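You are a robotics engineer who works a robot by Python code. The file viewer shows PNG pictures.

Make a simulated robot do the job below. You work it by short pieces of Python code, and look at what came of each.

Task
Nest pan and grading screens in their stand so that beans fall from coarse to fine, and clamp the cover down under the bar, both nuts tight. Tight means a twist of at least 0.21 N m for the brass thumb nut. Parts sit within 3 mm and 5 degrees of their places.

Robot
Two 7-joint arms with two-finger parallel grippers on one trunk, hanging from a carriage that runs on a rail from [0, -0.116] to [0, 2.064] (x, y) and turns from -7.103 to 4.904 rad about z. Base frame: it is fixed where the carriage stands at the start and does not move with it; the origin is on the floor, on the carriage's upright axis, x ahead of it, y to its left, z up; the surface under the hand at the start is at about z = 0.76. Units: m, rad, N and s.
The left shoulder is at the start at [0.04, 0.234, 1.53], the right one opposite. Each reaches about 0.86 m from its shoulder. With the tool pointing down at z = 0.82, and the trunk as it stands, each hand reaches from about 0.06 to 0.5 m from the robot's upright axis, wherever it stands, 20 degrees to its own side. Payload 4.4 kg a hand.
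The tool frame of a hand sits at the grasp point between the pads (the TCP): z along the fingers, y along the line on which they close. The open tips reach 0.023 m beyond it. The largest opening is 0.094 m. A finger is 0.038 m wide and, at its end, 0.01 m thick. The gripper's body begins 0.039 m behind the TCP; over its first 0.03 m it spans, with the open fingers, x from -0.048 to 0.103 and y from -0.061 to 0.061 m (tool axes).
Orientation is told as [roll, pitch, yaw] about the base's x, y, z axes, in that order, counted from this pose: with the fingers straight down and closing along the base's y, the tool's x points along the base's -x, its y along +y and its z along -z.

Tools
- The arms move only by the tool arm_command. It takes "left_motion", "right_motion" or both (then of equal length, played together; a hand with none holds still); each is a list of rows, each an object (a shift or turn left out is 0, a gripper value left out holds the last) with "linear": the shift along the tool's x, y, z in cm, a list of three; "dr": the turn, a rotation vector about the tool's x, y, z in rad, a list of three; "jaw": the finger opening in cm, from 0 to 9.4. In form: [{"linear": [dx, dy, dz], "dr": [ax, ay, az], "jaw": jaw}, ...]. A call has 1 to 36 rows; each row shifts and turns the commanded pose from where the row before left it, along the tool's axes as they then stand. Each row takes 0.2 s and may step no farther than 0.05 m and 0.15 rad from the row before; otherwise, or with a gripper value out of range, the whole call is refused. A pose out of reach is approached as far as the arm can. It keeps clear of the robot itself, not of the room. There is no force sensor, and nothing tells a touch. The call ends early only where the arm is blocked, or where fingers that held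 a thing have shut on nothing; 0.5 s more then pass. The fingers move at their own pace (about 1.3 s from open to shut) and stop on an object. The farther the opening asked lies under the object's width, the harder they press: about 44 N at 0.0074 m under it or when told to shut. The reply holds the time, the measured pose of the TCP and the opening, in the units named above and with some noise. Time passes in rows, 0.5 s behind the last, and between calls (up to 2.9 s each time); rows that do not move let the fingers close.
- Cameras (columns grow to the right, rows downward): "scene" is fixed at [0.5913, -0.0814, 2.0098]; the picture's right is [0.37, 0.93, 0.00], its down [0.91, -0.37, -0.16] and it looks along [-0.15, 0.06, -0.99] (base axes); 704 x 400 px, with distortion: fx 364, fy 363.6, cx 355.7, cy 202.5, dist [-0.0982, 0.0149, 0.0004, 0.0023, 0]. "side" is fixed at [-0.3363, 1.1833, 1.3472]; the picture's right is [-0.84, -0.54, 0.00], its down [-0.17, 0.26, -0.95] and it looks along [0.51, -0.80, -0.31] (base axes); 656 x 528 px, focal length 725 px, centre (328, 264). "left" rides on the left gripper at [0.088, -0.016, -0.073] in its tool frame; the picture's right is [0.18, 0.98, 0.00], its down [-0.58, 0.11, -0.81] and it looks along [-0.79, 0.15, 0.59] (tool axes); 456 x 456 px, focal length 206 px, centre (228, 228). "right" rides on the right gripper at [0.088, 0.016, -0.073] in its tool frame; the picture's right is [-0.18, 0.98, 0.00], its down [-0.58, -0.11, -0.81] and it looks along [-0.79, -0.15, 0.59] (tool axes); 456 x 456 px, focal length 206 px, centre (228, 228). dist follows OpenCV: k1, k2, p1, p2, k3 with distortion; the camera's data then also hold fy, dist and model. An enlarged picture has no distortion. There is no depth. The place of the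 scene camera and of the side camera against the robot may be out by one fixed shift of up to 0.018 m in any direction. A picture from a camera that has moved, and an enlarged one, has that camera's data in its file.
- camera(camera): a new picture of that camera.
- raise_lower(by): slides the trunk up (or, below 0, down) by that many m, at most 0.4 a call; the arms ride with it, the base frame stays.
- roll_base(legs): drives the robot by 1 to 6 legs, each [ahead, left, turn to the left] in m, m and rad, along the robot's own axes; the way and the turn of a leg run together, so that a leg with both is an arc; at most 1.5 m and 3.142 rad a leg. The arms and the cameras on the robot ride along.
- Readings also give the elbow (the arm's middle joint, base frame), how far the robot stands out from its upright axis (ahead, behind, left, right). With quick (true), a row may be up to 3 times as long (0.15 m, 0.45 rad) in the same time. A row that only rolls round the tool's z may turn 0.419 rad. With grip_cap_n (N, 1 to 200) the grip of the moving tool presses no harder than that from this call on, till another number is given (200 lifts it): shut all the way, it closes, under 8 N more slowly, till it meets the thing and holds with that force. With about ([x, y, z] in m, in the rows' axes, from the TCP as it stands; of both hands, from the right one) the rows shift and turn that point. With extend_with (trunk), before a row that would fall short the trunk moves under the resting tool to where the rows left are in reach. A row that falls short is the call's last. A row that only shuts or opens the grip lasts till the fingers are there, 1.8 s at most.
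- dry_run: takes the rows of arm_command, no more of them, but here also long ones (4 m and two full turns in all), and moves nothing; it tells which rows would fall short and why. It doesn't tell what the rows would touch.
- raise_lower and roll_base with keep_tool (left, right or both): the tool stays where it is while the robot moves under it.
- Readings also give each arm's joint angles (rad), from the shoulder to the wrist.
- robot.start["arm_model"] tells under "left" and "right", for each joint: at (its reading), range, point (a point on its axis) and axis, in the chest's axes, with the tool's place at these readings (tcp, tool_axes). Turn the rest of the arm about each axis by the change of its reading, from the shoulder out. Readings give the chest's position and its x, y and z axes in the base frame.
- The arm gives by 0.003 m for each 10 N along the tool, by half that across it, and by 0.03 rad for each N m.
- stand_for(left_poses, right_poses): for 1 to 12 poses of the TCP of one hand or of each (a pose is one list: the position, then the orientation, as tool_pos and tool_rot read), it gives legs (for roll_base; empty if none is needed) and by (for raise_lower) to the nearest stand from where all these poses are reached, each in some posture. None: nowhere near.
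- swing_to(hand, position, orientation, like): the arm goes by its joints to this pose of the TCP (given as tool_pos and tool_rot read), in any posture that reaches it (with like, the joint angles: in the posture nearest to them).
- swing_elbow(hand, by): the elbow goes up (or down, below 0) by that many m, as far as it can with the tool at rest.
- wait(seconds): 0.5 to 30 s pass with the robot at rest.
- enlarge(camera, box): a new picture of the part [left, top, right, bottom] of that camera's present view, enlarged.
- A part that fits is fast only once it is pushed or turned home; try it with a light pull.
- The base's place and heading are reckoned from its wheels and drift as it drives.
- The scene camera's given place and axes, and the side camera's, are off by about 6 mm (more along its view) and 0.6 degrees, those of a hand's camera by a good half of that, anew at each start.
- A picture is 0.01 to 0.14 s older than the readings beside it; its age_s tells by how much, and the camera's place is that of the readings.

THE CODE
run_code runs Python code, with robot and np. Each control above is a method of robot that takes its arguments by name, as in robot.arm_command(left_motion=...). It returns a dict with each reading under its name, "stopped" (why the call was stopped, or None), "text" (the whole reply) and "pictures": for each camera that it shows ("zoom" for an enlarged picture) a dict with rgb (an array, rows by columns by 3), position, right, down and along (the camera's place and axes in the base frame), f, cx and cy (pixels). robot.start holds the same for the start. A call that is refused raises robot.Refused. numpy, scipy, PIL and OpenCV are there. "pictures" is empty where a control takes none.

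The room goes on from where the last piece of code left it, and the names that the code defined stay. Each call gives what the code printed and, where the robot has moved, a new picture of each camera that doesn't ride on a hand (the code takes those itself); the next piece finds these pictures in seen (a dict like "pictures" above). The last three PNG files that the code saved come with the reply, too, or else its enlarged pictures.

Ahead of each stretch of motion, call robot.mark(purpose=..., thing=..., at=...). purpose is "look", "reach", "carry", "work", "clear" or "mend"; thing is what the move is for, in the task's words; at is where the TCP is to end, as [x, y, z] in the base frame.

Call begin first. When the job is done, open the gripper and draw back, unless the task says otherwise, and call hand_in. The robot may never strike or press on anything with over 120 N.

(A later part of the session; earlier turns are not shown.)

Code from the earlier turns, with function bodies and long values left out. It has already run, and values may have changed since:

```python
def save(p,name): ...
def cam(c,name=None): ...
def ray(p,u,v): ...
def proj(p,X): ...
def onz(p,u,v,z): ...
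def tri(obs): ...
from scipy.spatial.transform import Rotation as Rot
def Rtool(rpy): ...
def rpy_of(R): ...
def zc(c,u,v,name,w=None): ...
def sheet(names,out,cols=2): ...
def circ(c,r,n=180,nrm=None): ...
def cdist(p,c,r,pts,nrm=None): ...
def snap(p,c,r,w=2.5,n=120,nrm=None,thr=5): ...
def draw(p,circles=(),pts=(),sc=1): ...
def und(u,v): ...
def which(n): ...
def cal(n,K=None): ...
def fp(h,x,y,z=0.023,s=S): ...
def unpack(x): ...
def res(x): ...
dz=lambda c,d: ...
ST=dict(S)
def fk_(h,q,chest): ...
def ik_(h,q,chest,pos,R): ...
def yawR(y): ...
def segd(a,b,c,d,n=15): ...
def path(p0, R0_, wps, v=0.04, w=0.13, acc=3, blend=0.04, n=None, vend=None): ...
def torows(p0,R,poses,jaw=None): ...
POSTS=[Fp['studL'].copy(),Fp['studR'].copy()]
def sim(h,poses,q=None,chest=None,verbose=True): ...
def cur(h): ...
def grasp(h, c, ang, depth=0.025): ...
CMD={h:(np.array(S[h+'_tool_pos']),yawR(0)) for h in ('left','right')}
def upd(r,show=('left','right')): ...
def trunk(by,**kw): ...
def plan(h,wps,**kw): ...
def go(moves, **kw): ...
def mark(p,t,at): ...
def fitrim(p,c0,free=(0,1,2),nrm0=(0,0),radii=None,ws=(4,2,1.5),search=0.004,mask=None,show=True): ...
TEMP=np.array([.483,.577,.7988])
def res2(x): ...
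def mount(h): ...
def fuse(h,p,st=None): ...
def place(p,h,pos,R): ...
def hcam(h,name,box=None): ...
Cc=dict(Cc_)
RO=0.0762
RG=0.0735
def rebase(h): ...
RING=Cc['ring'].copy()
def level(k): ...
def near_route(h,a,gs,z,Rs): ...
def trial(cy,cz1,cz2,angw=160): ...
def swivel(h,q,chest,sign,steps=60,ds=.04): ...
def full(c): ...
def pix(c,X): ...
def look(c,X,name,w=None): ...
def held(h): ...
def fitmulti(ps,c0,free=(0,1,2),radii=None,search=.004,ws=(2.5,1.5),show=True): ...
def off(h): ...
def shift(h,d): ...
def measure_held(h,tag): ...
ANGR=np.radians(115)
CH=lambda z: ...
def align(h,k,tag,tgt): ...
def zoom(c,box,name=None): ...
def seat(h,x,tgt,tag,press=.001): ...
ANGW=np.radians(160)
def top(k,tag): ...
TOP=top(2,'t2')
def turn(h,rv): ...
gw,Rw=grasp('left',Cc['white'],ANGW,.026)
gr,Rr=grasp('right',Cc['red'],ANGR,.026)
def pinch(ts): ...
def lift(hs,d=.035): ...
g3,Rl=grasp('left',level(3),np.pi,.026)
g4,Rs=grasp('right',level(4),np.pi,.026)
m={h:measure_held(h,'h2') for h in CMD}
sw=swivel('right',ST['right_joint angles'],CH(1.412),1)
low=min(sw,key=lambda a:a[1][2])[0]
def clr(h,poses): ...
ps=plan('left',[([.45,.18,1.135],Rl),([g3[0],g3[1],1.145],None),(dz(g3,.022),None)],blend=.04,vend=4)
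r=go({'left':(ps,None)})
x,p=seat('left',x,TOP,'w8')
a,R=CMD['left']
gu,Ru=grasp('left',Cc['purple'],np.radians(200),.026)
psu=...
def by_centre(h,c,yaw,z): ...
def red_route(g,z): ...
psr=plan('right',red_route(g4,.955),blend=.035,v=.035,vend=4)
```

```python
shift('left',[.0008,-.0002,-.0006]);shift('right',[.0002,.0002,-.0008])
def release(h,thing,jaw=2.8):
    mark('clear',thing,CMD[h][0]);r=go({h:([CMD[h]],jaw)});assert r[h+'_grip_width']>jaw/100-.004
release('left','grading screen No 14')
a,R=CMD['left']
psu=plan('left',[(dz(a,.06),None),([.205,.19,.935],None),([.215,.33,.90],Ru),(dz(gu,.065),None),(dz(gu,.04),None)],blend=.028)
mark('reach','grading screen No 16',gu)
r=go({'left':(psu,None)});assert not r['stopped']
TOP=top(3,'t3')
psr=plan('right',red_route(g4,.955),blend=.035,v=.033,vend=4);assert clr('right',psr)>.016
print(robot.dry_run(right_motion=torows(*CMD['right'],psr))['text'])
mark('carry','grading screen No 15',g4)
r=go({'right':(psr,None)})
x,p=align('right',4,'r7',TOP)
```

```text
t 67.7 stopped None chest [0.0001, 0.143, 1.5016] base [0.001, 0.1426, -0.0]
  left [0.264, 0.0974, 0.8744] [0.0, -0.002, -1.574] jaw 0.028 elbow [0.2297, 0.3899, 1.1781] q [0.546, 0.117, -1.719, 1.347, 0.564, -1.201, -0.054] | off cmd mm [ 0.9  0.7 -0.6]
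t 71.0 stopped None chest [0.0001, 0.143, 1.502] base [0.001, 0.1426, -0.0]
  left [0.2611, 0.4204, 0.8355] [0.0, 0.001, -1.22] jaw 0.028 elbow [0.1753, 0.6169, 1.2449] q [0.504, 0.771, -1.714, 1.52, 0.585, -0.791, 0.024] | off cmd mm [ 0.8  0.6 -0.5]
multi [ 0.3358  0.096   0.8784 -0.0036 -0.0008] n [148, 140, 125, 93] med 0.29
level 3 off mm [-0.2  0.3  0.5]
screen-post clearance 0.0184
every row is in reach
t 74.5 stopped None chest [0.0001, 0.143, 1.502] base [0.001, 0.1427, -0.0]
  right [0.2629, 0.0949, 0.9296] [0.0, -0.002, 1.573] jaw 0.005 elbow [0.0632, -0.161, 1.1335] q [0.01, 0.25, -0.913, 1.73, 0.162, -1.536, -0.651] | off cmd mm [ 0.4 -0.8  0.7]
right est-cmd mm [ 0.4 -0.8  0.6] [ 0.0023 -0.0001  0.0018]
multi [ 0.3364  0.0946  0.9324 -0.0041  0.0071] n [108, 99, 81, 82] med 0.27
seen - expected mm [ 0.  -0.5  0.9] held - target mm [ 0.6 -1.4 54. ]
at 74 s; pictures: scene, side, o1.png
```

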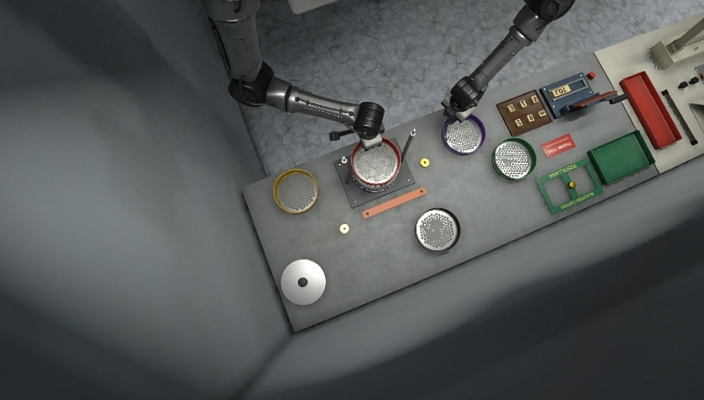

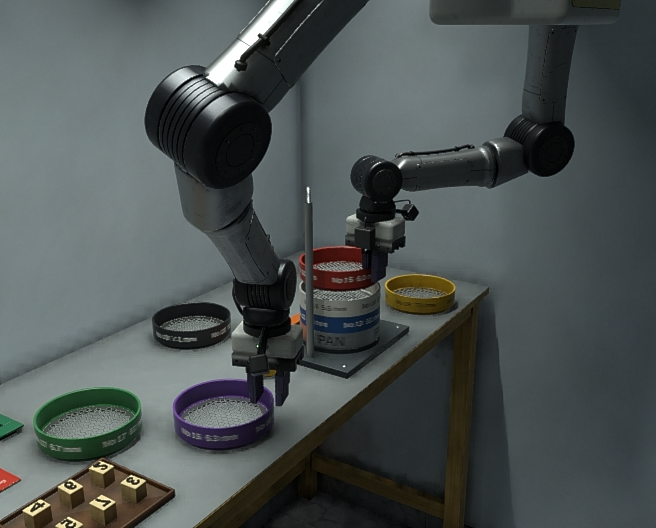

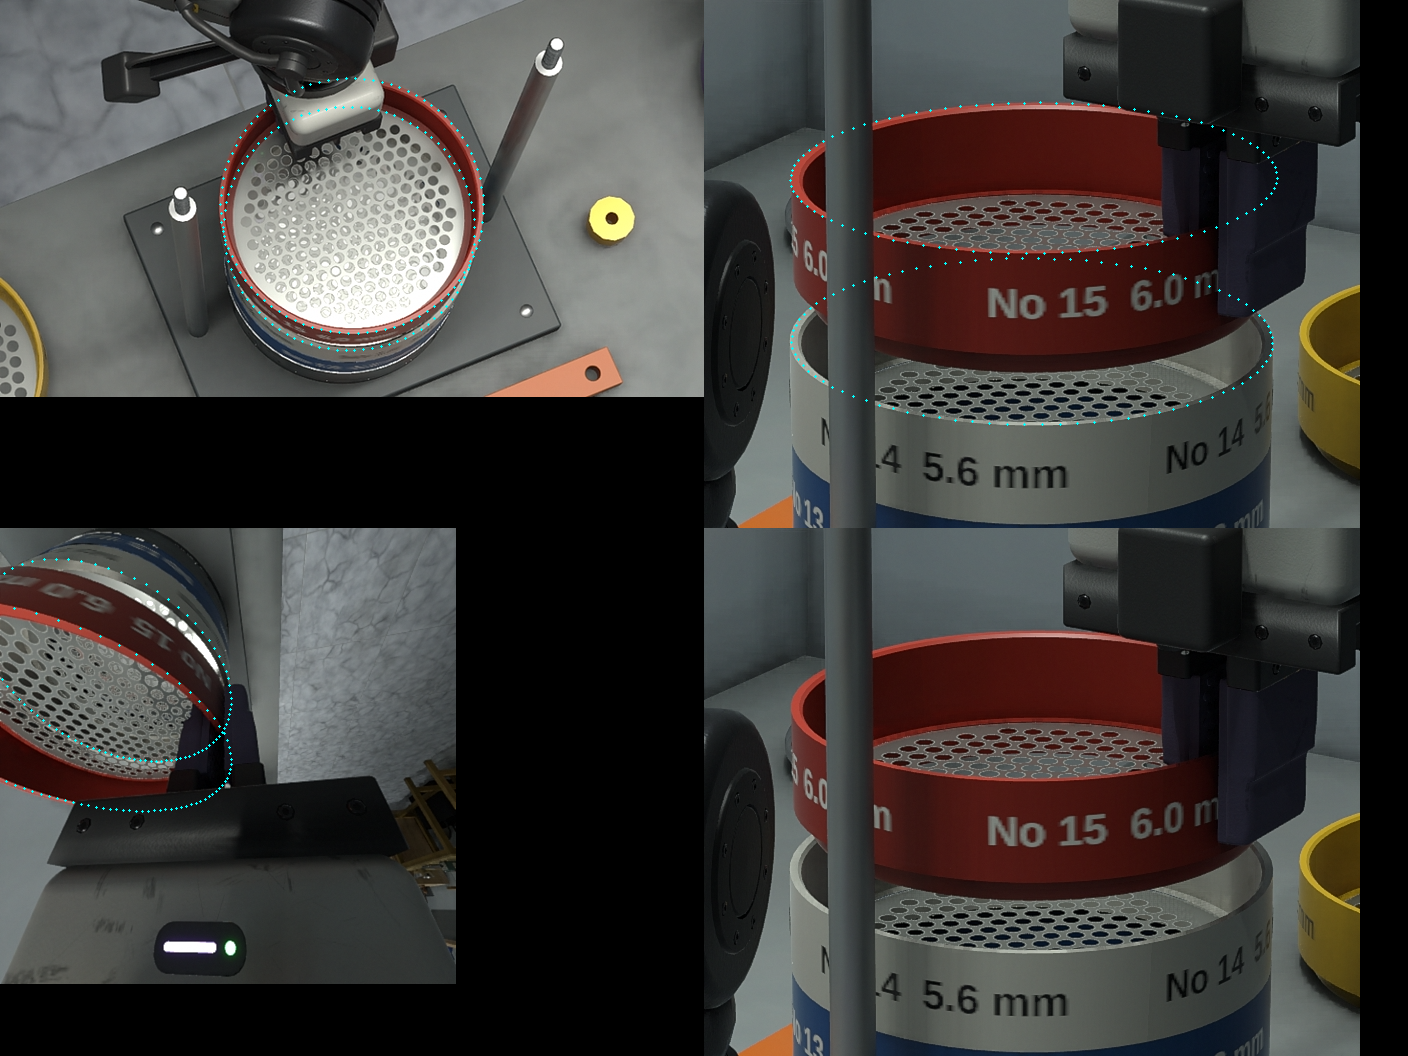

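```python
x,p=seat('right',x,TOP,'r8')
p=hcam('left','Lu1');off('left');xu=fitrim(p,Cc['purple']);print(Cc['purple'])
for k,c in dict(yellow=dz(Cc['red'],-.032),black=dz(Cc['white'],-.032),green=TEMP).items():
    Cc[k]=fitmulti([look('scene',c,'A'+k+'2'),look('side',c,'S'+k+'2',120)],c)[:3]
cv=np.array([.594,-.268,.771]);pa,pb=look('scene',cv,'Acov'),look('side',cv,'Scov')
sheet([draw(p,[(xu[:3],RO)]),pa['rgb']],'o2')
```

```text
t 75.7 stopped None chest [0.0001, 0.143, 1.502] base [0.001, 0.1427, -0.0]
  right [0.2623, 0.0966, 0.9072] [-0.002, -0.003, 1.574] jaw 0.005 elbow [0.0645, -0.1575, 1.1333] q [0.01, 0.239, -0.922, 1.653, 0.152, -1.466, -0.654] | off cmd mm [ 0.2 -0.1  1.2]
right est-cmd mm [-0.4 -0.1  0.8] [ 0.0027 -0.0012  0.0029]
multi [ 0.3343  0.0963  0.9105  0.     -0.0015] n [120, 102, 80, 75] med 0.22
seen - expected mm [-0.9 -0.5  1.7] held - target mm [-1.5  0.3 32.1]
left est-cmd mm [0.3 0.  0.1] [0.0013 0.0007 0.0015]
fit [0.3293 0.4448 0.7994 0.     0.    ] n [87, 135] med 0.23
[0.3293 0.4449 0.799 ]
multi [ 0.3007 -0.1806  0.7995  0.      0.    ] n [150, 134, 94, 102] med 0.36
multi [0.6052 0.217  0.7995 0.     0.    ] n [127, 83, 112, 98] med 0.37
multi [0.4796 0.5762 0.8    0.     0.    ] n [97, 92, 133, 57] med 0.35
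at 76 s; pictures: scene, side, o1.png, o2.png
```

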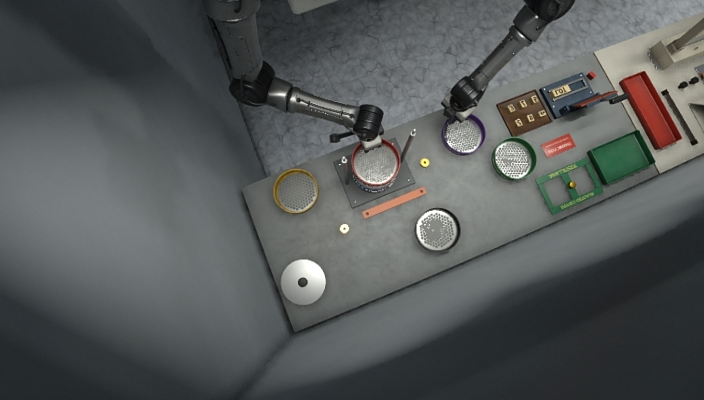

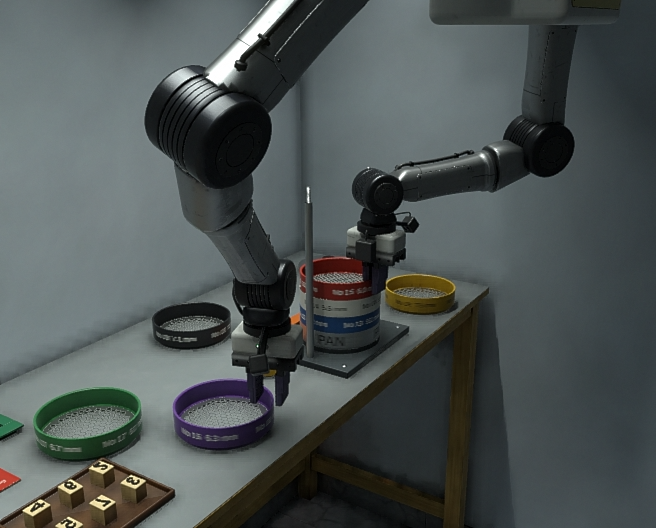

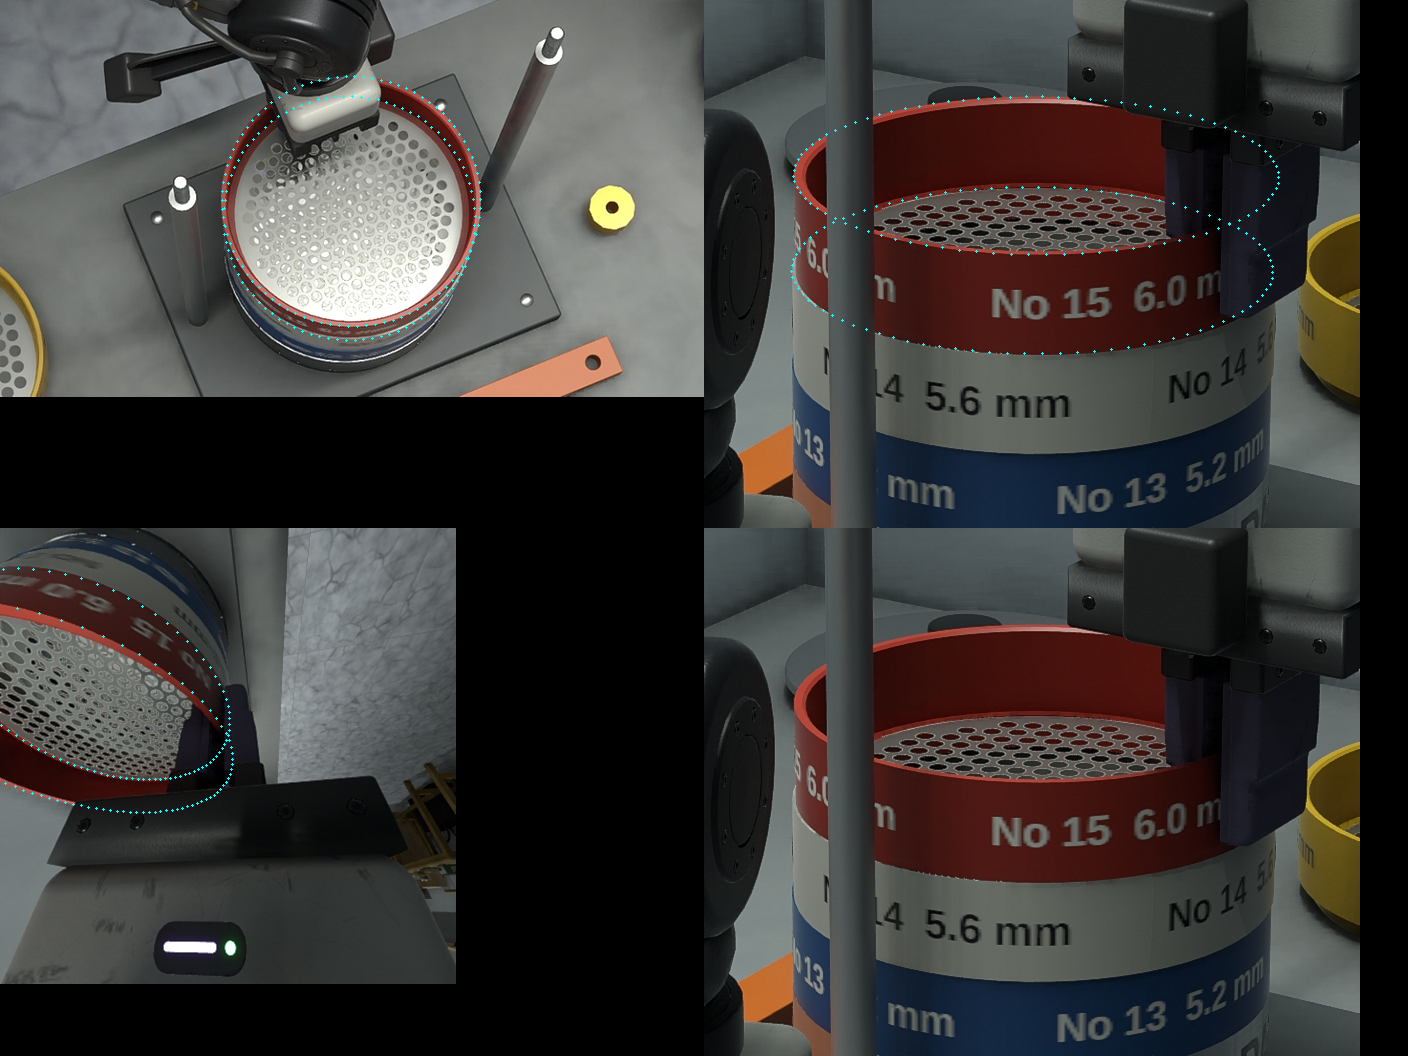

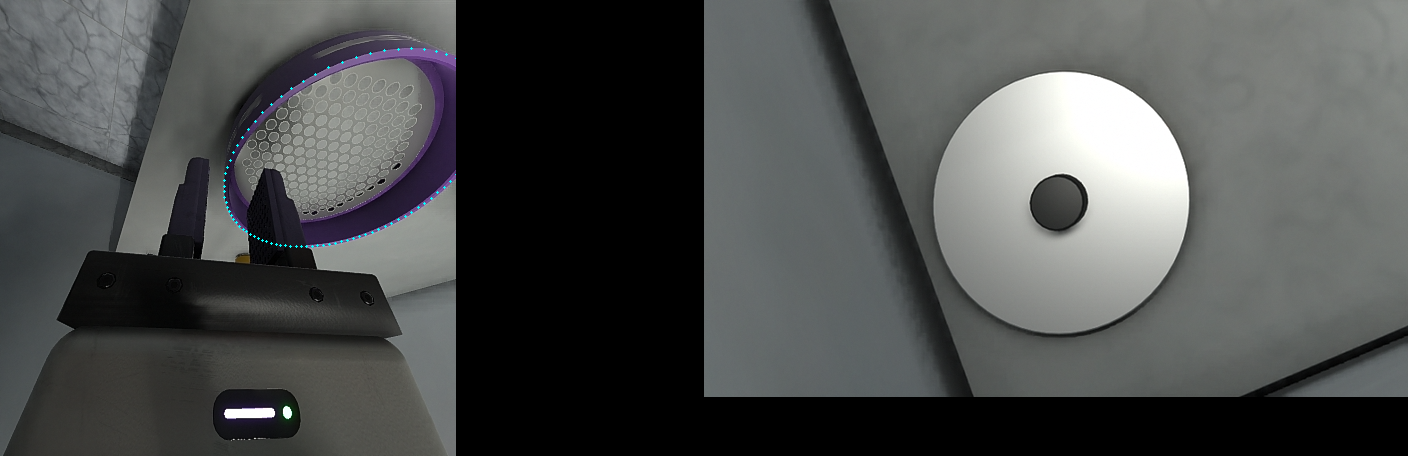

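```python
def release(h,thing,jaw=2.8,x=None):
    a,R=CMD[h];ps=[]
    if x is not None and np.linalg.norm(x[:2]-RING[:2])>.001: a=a+np.r_[(RING-x[:3])[:2]*.8,0];ps=[(a,R),(a,R)]
    mark('clear',thing,a);r=go({h:(ps+[(a,R)],{len(ps):jaw})});assert r[h+'_grip_width']>jaw/100-.004
release('right','grading screen No 15',x=x)
a,R=CMD['right'];gy,Ry=grasp('right',Cc['yellow'],ANGR,.026)
ps=plan('right',[(dz(a,.06),None),([.212,0.02,.965],yawR(np.radians(72))),([.225,-.07,.955],yawR(np.radians(45))),(dz(gy,.04+.11),Ry)],blend=.028);q=sim('right',ps)
assert fk_('right',q,np.array(ST['chest position']))[2][3][1]>-.28
mark('clear','grading screen No 15',ps[-1][0])
r=go({'right':(ps,None)});assert not r['stopped']
TOP=top(4,'t4')
gu,Ru=grasp('left',xu[:3],np.radians(200),.026)
mark('reach','grading screen No 16',gu)
pinch({'left':(gu,Ru)})
g5,Rl=grasp('left',dz(level(5),.0007),np.pi,.026)
z=g5[2]+.045
psp=plan('left',[(dz(gu,.06),None),by_centre('left',[.228,.275],-68,z),by_centre('left',[.222,.157],-70,z),by_centre('left',[.285,.0935],-84,z-.005),([g5[0],g5[1],z-.01],Rl),(dz(g5,.022),None)],blend=.035,v=.036,vend=4);sim('left',psp);clr('left',psp)
print(robot.dry_run(left_motion=torows(*CMD['left'],psp))['text'])
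```

```text
t 77.0 stopped None chest [0.0001, 0.143, 1.5019] base [0.001, 0.1427, -0.0]
  right [0.2642, 0.0961, 0.9063] [-0.002, -0.003, 1.574] jaw 0.0283 elbow [0.0617, -0.1606, 1.1316] q [0.014, 0.239, -0.92, 1.648, 0.155, -1.463, -0.658] | off cmd mm [ 0.8 -0.1  0.3]
right 13 rows err 0.0000 post dist up/fore/hand/cam [0.315 0.121 0.117 0.074] elbow min [-0.041 -0.246  1.133] end [-0.029 -0.235  1.162] q [-0.29  0.42 -0.31  1.91  0.29 -1.5  -0.02]
t 79.9 stopped None chest [0.0001, 0.143, 1.5016] base [0.001, 0.1427, -0.0]
  right [0.27, -0.1158, 0.9453] [-0.001, -0.004, 0.437] jaw 0.0283 elbow [-0.0314, -0.2284, 1.1602] q [-0.293, 0.407, -0.293, 1.913, 0.283, -1.497, -0.044] | off cmd mm [ 0.3 -1.8 -1.2]
multi [ 0.3353  0.0956  0.9106 -0.0037 -0.0006] n [150, 114, 127, 89] med 0.37
level 4 off mm [-0.6 -0.1  0.7]
t 81.8 stopped None chest [0.0001, 0.1429, 1.5016] base [0.001, 0.1426, -0.0]
  left [0.2606, 0.4203, 0.7962] [0.0, 0.001, -1.22] jaw 0.0055 elbow [0.1771, 0.5908, 1.2265] q [0.469, 0.688, -1.716, 1.34, 0.607, -0.7, -0.019] | off cmd mm [ 0.4  0.7 -0.2]
left 19 rows err 0.0001 post dist up/fore/hand/cam [0.255 0.096 0.126 0.074] elbow min [0.169 0.414 1.167] end [0.253 0.415 1.194] q [ 0.61  0.18 -1.67  1.65  0.6  -1.43  0.02]
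screen-post clearance 0.0183
every row is in reach
at 82 s; pictures: scene, side, 190_zoom.png, 191_zoom.png
```

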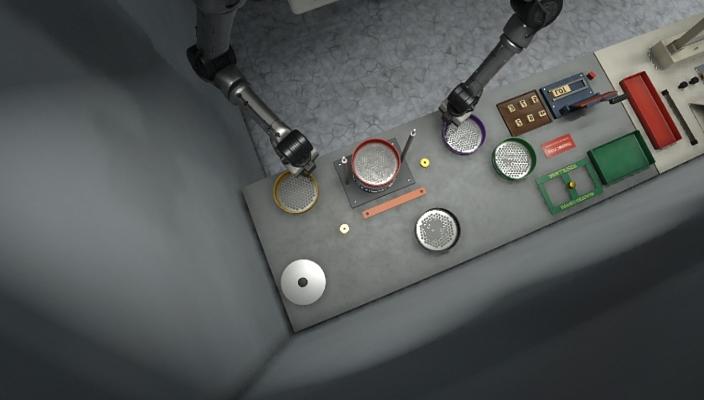

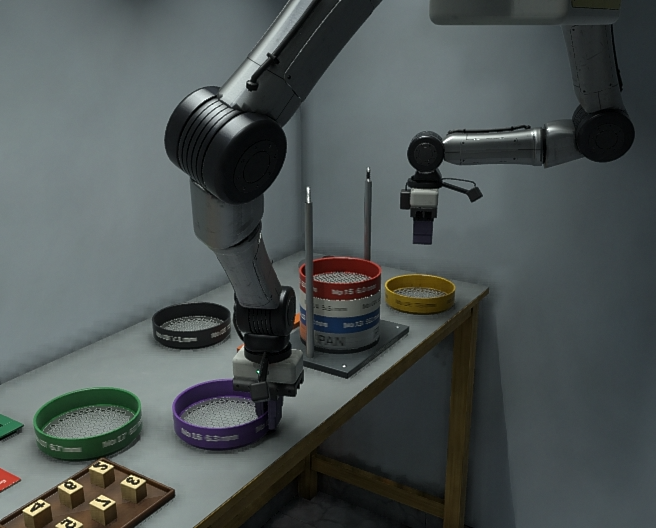

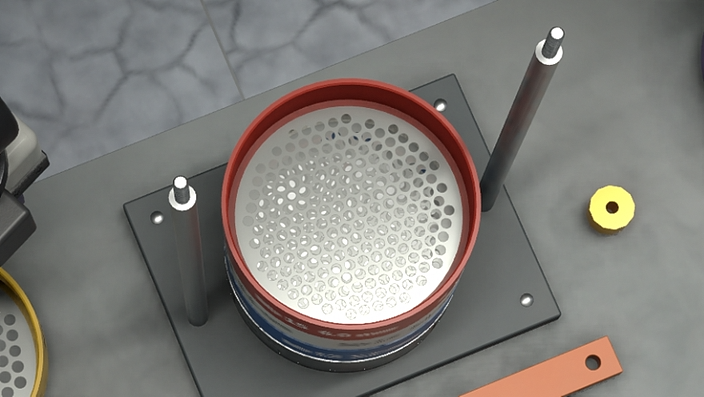

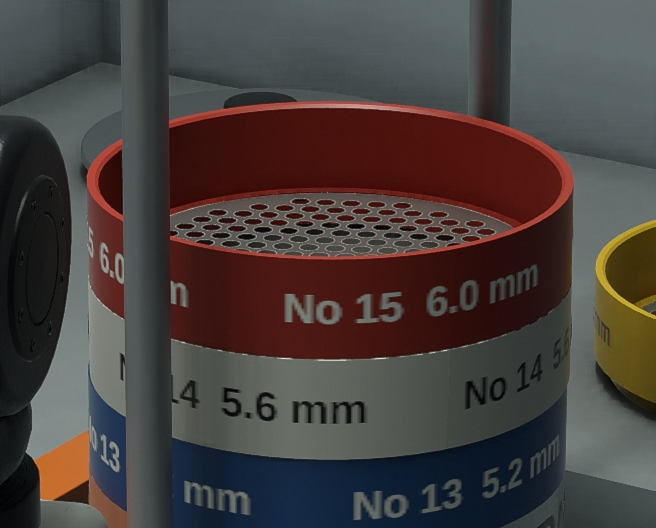

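```python
mark('carry','grading screen No 16',g5)
r=go({'left':(psp,None)});assert not r['stopped']
def aim(): return np.r_[(TOP[:2]+RING[:2])/2,TOP[2]]
x,p=align('left',5,'u7',aim());sim('left',plan('left',[(g5,None)]))
```

```text
t 86.0 stopped None chest [0.0001, 0.143, 1.5012] base [0.001, 0.1427, -0.0]
  left [0.2643, 0.0977, 0.9609] [0.001, 0.001, -1.571] jaw 0.0054 elbow [0.2551, 0.4153, 1.1944] q [0.614, 0.185, -1.669, 1.655, 0.6, -1.433, 0.021] | off cmd mm [ 1.8  2.  -0.7]
left est-cmd mm [ 0.7  0.6 -0.5] [ 0.0002  0.0002 -0.0009]
multi [ 0.337   0.0956  0.9645 -0.0019  0.0052] n [126, 109, 83, 75] med 0.24
seen - expected mm [ 0.4 -0.6  1.4] held - target mm [ 1.4 -0.  53.9]
left 3 rows err 0.0001 post dist up/fore/hand/cam [0.252 0.088 0.126 0.074] elbow min [0.247 0.411 1.189] end [0.247 0.411 1.189] q [ 0.59  0.17 -1.68  1.59  0.58 -1.38  0.  ]
at 86 s; pictures: scene, side, o1.png
```

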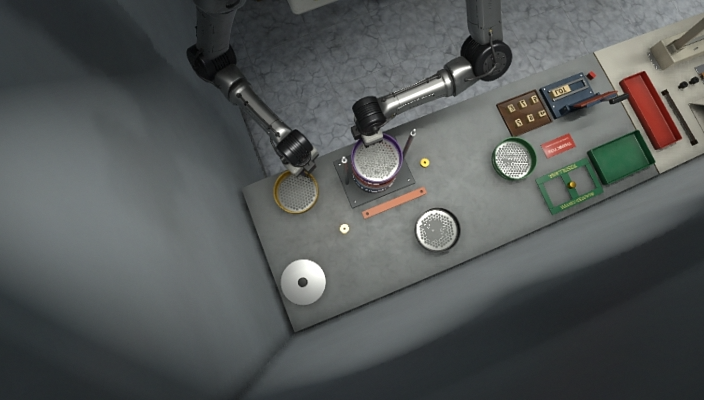

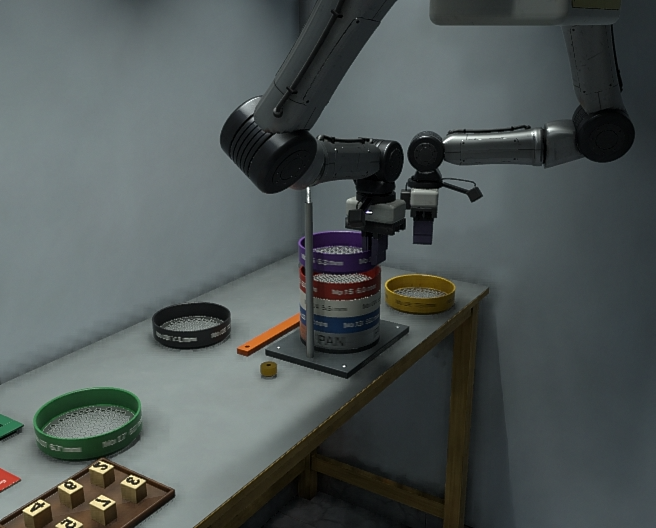

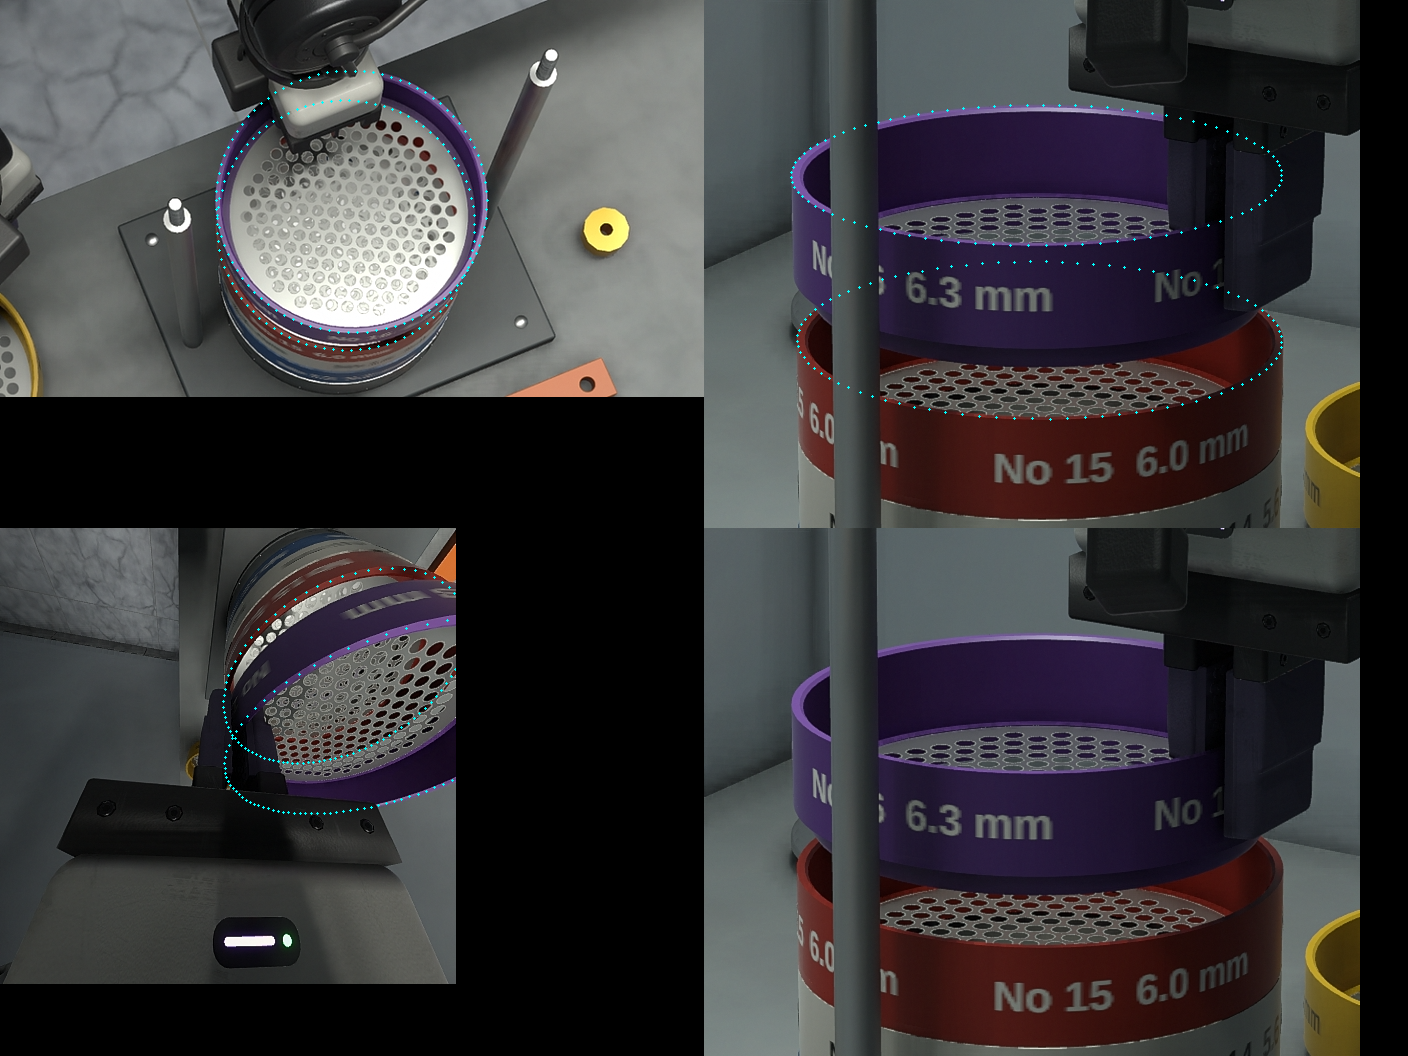

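```python
x,p=seat('left',x,aim(),'u8')
def seated(x): return abs(x[2]-TOP[2]-.032)<.001 and np.abs(x[3:]).max()<.012 and np.linalg.norm(x[:2]-RING[:2])<.0022
assert seated(x)
release('left','grading screen No 16',x=x)
a,R=CMD['left'];ANGG=np.radians(200);gg,Rg=grasp('left',Cc['green']+[.001,0,-.0005],ANGG,.026)
ps=plan('left',[(dz(a,.06),None),([.21,.195,.995],None),([.26,.34,.95],Rg),(dz(gg,.07),None),(dz(gg,.04),None)],blend=.028);q=sim('left',ps);sim('left',[(gg,Rg)],q=q)
t=robot.dry_run(left_motion=torows(*CMD['left'],ps+[(gg,Rg)]))['text'];print(t);assert t.startswith('every')
mark('reach','grading screen No 17',gg)
r=go({'left':(ps,None)});assert not r['stopped']
TOP=top(5,'t5')
p=hcam('left','Lg5');off('left');xg=fitrim(p,Cc['green']);print(Cc['green'])
sheet([draw(p,[(xg[:3],RO)]),'St5'],'o2')
```

```text
t 87.3 stopped None chest [0.0001, 0.143, 1.5012] base [0.001, 0.1427, -0.0]
  left [0.2629, 0.0953, 0.9394] [0.004, 0.002, -1.569] jaw 0.0054 elbow [0.2458, 0.4107, 1.1876] q [0.592, 0.171, -1.679, 1.585, 0.578, -1.381, 0.005] | off cmd mm [ 1.4 -0.4  0.7]
left est-cmd mm [ 0.9 -0.9  0.1] [ 0.0017 -0.0038  0.0013]
multi [0.3357 0.0955 0.9425 0.0035 0.0014] n [123, 108, 91, 56] med 0.29
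seen - expected mm [-0.2  0.6  1.4] held - target mm [ 0.  -0.1 31.9]
t 88.3 stopped None chest [0.0001, 0.143, 1.5012] base [0.001, 0.1427, -0.0]
  left [0.2629, 0.0954, 0.9393] [0.004, 0.002, -1.571] jaw 0.028 elbow [0.2458, 0.4107, 1.1876] q [0.592, 0.171, -1.679, 1.585, 0.578, -1.381, 0.005] | off cmd mm [ 1.4 -0.3  0.6]
left 19 rows err 0.0001 post dist up/fore/hand/cam [0.253 0.092 0.114 0.075] elbow min [0.188 0.413 1.19 ] end [0.222 0.601 1.26 ] q [ 0.65  0.72 -1.6   0.97  1.26 -0.67 -0.81]
left 1 rows err 0.0000 post dist up/fore/hand/cam [0.399 0.354 0.361 0.361] elbow min [0.226 0.556 1.228] end [0.226 0.556 1.228] q [ 0.59  0.58 -1.55  0.69  1.4  -0.61 -1.03]
every row is in reach
t 92.6 stopped None chest [0.0001, 0.143, 1.5013] base [0.001, 0.1427, -0.0]
  left [0.4131, 0.552, 0.8384] [-0.004, -0.003, -1.22] jaw 0.028 elbow [0.2226, 0.6006, 1.2642] q [0.644, 0.723, -1.578, 0.97, 1.262, -0.681, -0.826] | off cmd mm [1.5 0.9 1.9]
multi [0.3352 0.0954 0.9419 0.0052 0.0031] n [146, 114, 90, 117] med 0.27
level 5 off mm [-0.7 -0.3  0. ]
left est-cmd mm [0.8 0.6 1.6] [-0.0031  0.0026  0.0007]
fit [0.4806 0.5754 0.8001 0.     0.    ] n [93, 144] med 0.27
[0.4796 0.5762 0.8   ]
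at 93 s; pictures: scene, side, o1.png, o2.png
```

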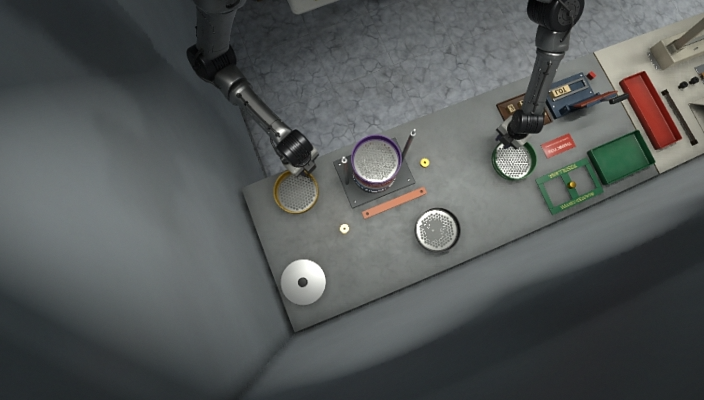

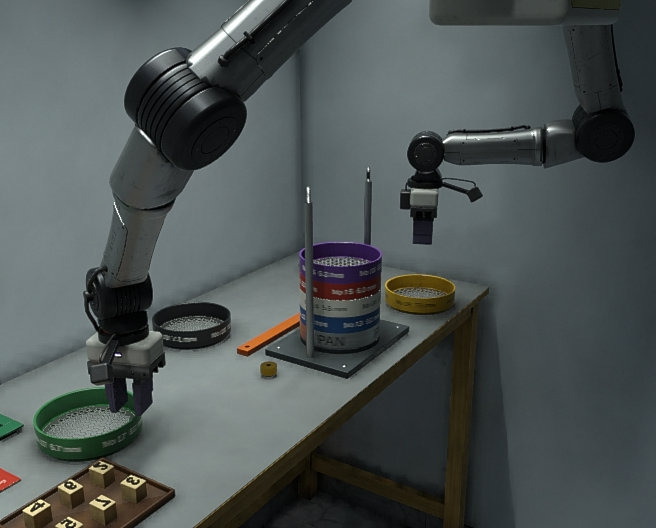

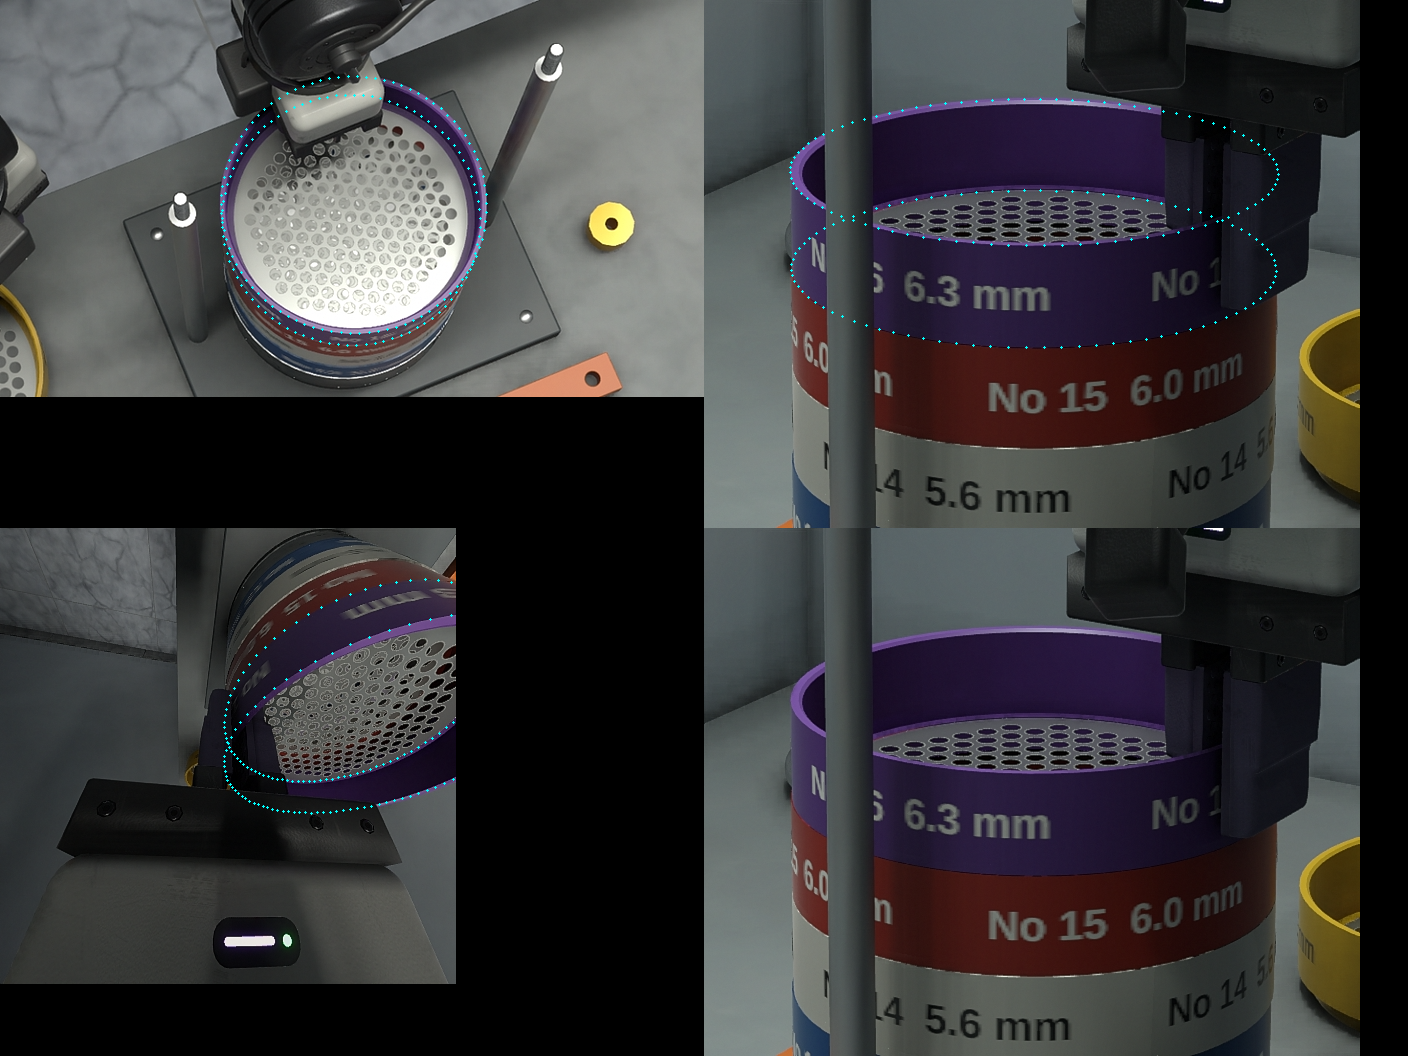

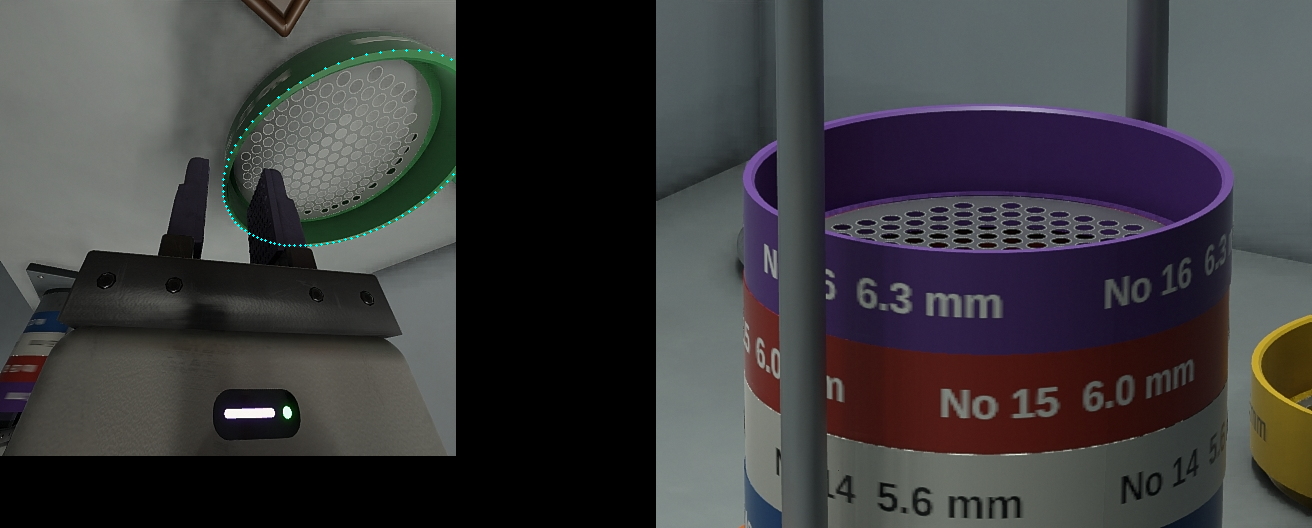

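```python
shift('left',[.0007,.0001,.0004])
gg,Rg=grasp('left',np.r_[xg[:2],.7995],ANGG,.026)
pinch({'left':(gg,Rg)})
g6,Rl=grasp('left',dz(level(6),.0005),np.pi,.026);z=g6[2]+.045
psp=plan('left',[(dz(gg,.07),None),by_centre('left',[.228,.275],-68,z),by_centre('left',[.222,.157],-70,z),by_centre('left',[.285,.0935],-84,z-.005),([g6[0],g6[1],z-.01],Rl),(dz(g6,.022),None)],blend=.035,v=.036,vend=4);sim('left',psp);assert clr('left',psp)>.016
t=robot.dry_run(left_motion=torows(*CMD['left'],psp))['text'];print(t);assert t.startswith('every')
mark('carry','grading screen No 17',g6)
r=go({'left':(psp,None)});assert not r['stopped']
x,p=align('left',6,'g7',aim())
```

```text
t 94.4 stopped None chest [0.0001, 0.143, 1.5012] base [0.001, 0.1427, -0.0]
  left [0.4112, 0.552, 0.7959] [-0.002, -0.003, -1.22] jaw 0.0052 elbow [0.2253, 0.5575, 1.2246] q [0.585, 0.578, -1.518, 0.686, 1.381, -0.627, -1.042] | off cmd mm [-0.3  1.8 -0.6]
left 24 rows err 0.0001 post dist up/fore/hand/cam [0.256 0.11  0.126 0.074] elbow min [0.18  0.416 1.172] end [0.262 0.42  1.201] q [ 0.64  0.2  -1.65  1.75  0.63 -1.51  0.05]
screen-post clearance 0.0183
every row is in reach
t 99.6 stopped None chest [0.0001, 0.143, 1.5018] base [0.001, 0.1427, -0.0]
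  left [0.2609, 0.0961, 0.9931] [-0.002, -0.004, -1.569] jaw 0.0051 elbow [0.2574, 0.4197, 1.2001] q [0.635, 0.197, -1.644, 1.747, 0.62, -1.508, 0.049] | off cmd mm [-1.6  0.4 -0.3]
left est-cmd mm [-0.8 -0.3 -0.2] [-0.004   0.0009  0.0019]
multi [ 0.3357  0.0956  0.9959 -0.0033  0.0039] n [128, 114, 88, 64] med 0.29
seen - expected mm [0.6 0.1 0.7] held - target mm [ 0.1  0.  54. ]
at 100 s; pictures: scene, side, o1.png
```

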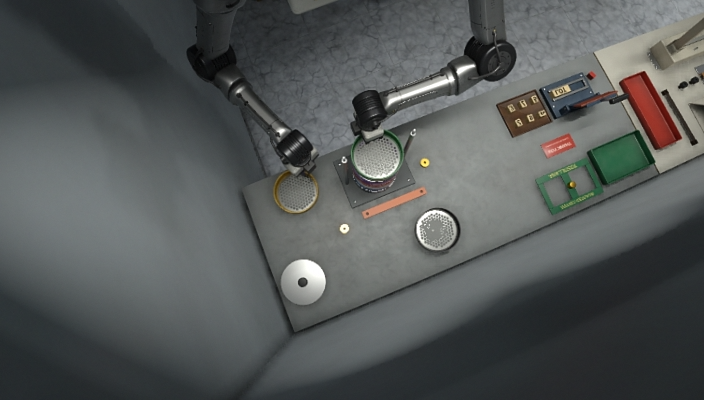

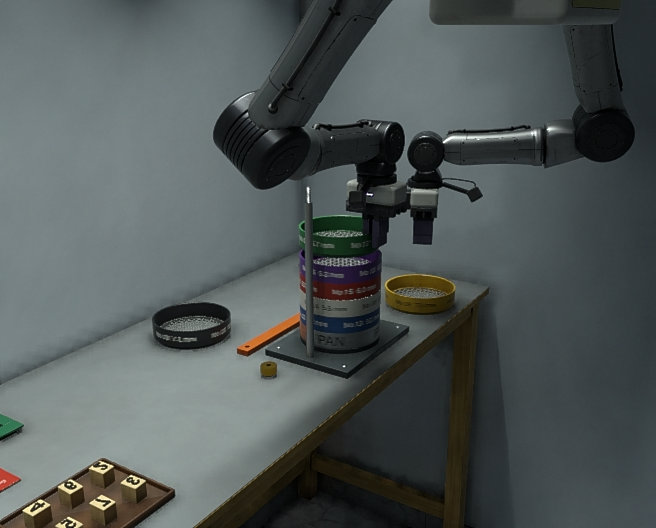

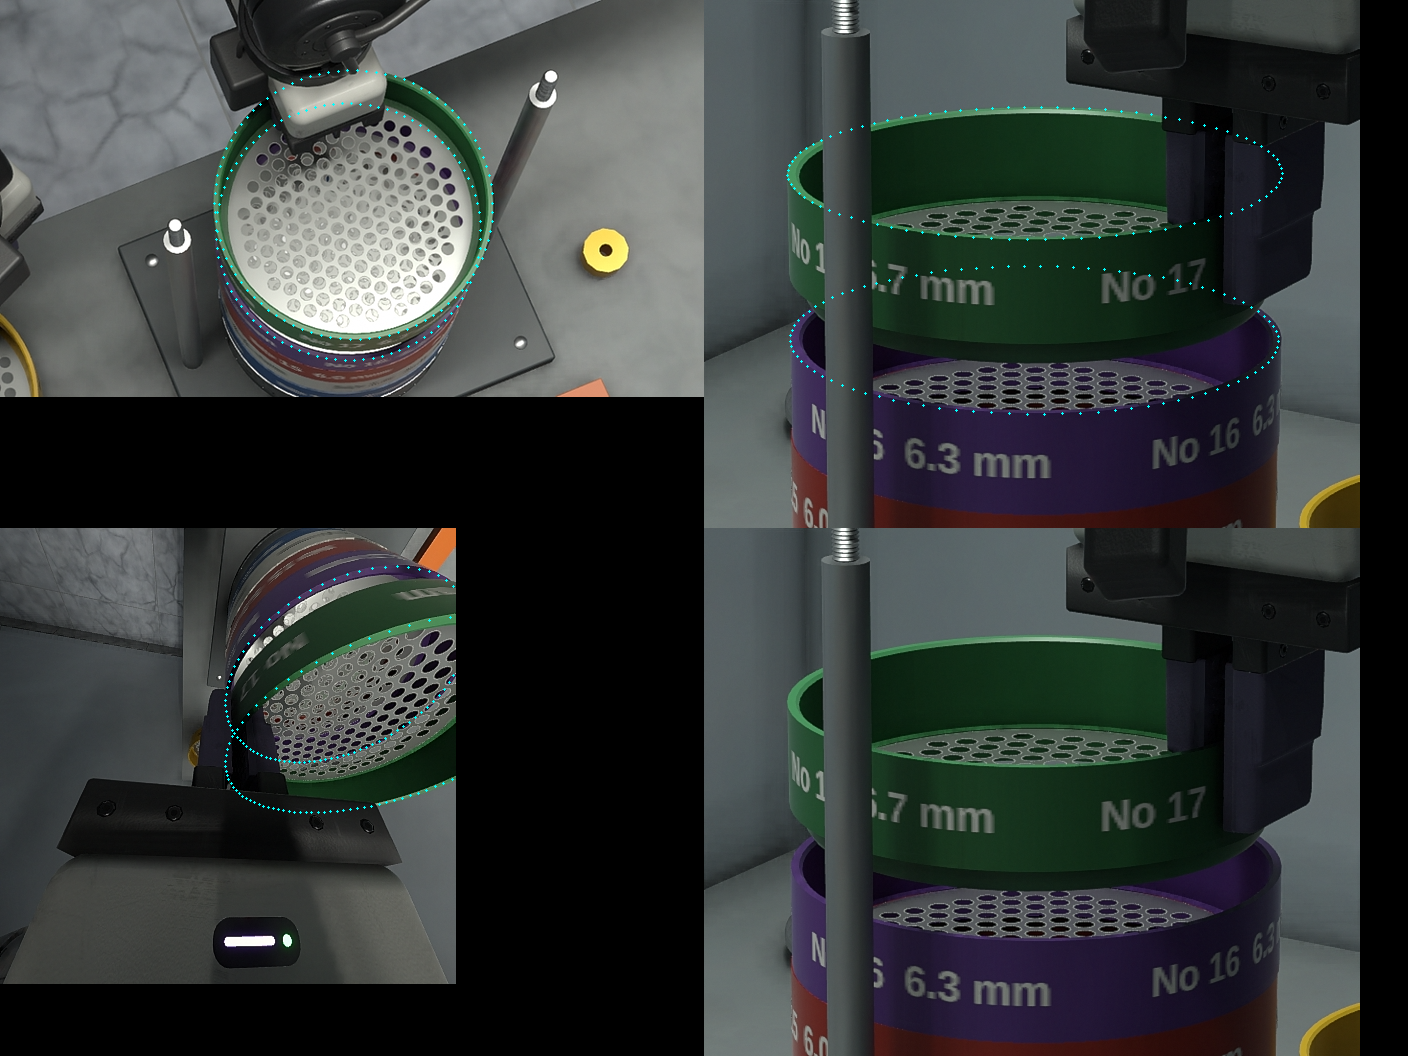

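```python
x,p=seat('left',x,aim(),'g8');assert seated(x)
release('left','grading screen No 17',x=x)
a,R=CMD['left'];gk,Rk=grasp('left',Cc['black'],ANGW,.026)
ps=plan('left',[([a[0],a[1],1.135],None),([.42,.19,1.135],Rk),(dz(gk,.04+.11),None)],blend=.04);q=sim('left',ps);sim('left',[(dz(gk,.04),Rk),(gk,Rk)],q=q,chest=CH(1.391))
t=robot.dry_run(left_motion=torows(*CMD['left'],ps))['text'];print(t);assert t.startswith('every')
mark('reach','grading screen No 18',gk)
r=go({'left':(ps,None)});assert not r['stopped']
sim('left',[(dz(gk,.04),Rk),(gk,Rk)],chest=CH(1.391))
r=trunk(-.11);assert not r['stopped']
TOP=top(6,'t6')
p=hcam('left','Lk1');q=hcam('right','Ry1');off('left');off('right')
xk=fitrim(p,Cc['black']);print(Cc['black']);xy=fitrim(q,Cc['yellow']);print(Cc['yellow'])
sheet([draw(p,[(xk[:3],RO)]),draw(q,[(xy[:3],RO)])],'o2')
```

```text
t 100.8 stopped None chest [0.0001, 0.1431, 1.502] base [0.001, 0.1427, -0.0]
  left [0.2628, 0.0949, 0.9719] [0.002, -0.004, -1.569] jaw 0.0051 elbow [0.2559, 0.4161, 1.1989] q [0.628, 0.187, -1.674, 1.682, 0.609, -1.45, 0.042] | off cmd mm [ 0.4 -0.8  1.4]
left est-cmd mm [-0.3 -0.9  1.3] [-0.0026 -0.0016  0.0026]
multi [0.3354 0.0954 0.9743 0.0019 0.0014] n [129, 107, 84, 50] med 0.27
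seen - expected mm [-0.2  0.5  0.5] held - target mm [-0.2 -0.2 32.4]
t 101.6 stopped None chest [0.0001, 0.1429, 1.5018] base [0.001, 0.1426, -0.0]
  left [0.2633, 0.0944, 0.9704] [0.002, -0.004, -1.569] jaw 0.0279 elbow [0.2602, 0.418, 1.198] q [0.627, 0.185, -1.674, 1.677, 0.607, -1.445, 0.04] | off cmd mm [ 0.9 -1.3 -0.1]
left 17 rows err 0.0000 post dist up/fore/hand/cam [0.258 0.104 0.07  0.075] elbow min [0.26  0.418 1.2  ] end [0.323 0.437 1.262] q [ 0.86  0.24 -1.49  0.98  1.02 -1.13 -1.09]
left 2 rows err 0.0000 post dist up/fore/hand/cam [0.213 0.154 0.205 0.205] elbow min [0.316 0.405 1.138] end [0.316 0.405 1.138] q [ 0.82  0.16 -1.48  0.78  1.03 -1.04 -1.18]
every row is in reach
t 105.4 stopped None chest [0.0002, 0.1429, 1.5019] base [0.001, 0.1426, -0.0]
  left [0.5345, 0.2427, 0.9464] [-0.005, -0.003, -1.923] jaw 0.0279 elbow [0.3203, 0.4381, 1.2603] q [0.846, 0.243, -1.454, 0.977, 1.002, -1.141, -1.103] | off cmd mm [-1.6  0.6 -0.1]
left 2 rows err 0.0000 post dist up/fore/hand/cam [0.213 0.154 0.205 0.205] elbow min [0.314 0.405 1.136] end [0.314 0.405 1.136] q [ 0.81  0.16 -1.45  0.78  1.01 -1.05 -1.19]
t 107.2 stopped None chest [0.0007, 0.1439, 1.3925] base [0.001, 0.1426, -0.0]
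  left [0.5358, 0.2438, 0.8376] [-0.004, -0.001, -1.921] jaw 0.0279 elbow [0.3226, 0.4417, 1.1533] q [0.86, 0.248, -1.482, 0.986, 1.019, -1.133, -1.089] | off cmd mm [-0.3  1.7  1.1]
  right [0.2701, -0.1155, 0.8363] [-0.003, -0.006, 0.437] jaw 0.0283 elbow [-0.0331, -0.2316, 1.0532] q [-0.295, 0.405, -0.291, 1.915, 0.281, -1.497, -0.045] | off cmd mm [ 0.4 -1.5 -0.2]
multi [ 0.3355  0.0952  0.9746 -0.0032 -0.0009] n [140, 126, 107, 86] med 0.29
level 6 off mm [-0.4 -0.5  0.6]
left est-cmd mm [-0.3  1.4  0.6] [-0.      0.0031 -0.002 ]
right est-cmd mm [ 0.8 -1.3 -0.1] [ 0.0001 -0.006   0.0015]
fit [0.6069 0.2173 0.8011 0.     0.    ] n [128, 87] med 0.29
[0.6052 0.217  0.7995]
fit [ 0.3008 -0.1793  0.7993  0.      0.    ] n [83, 127] med 0.31
[ 0.3007 -0.1806  0.7995]
at 107 s; pictures: scene, side, o1.png, o2.png
```

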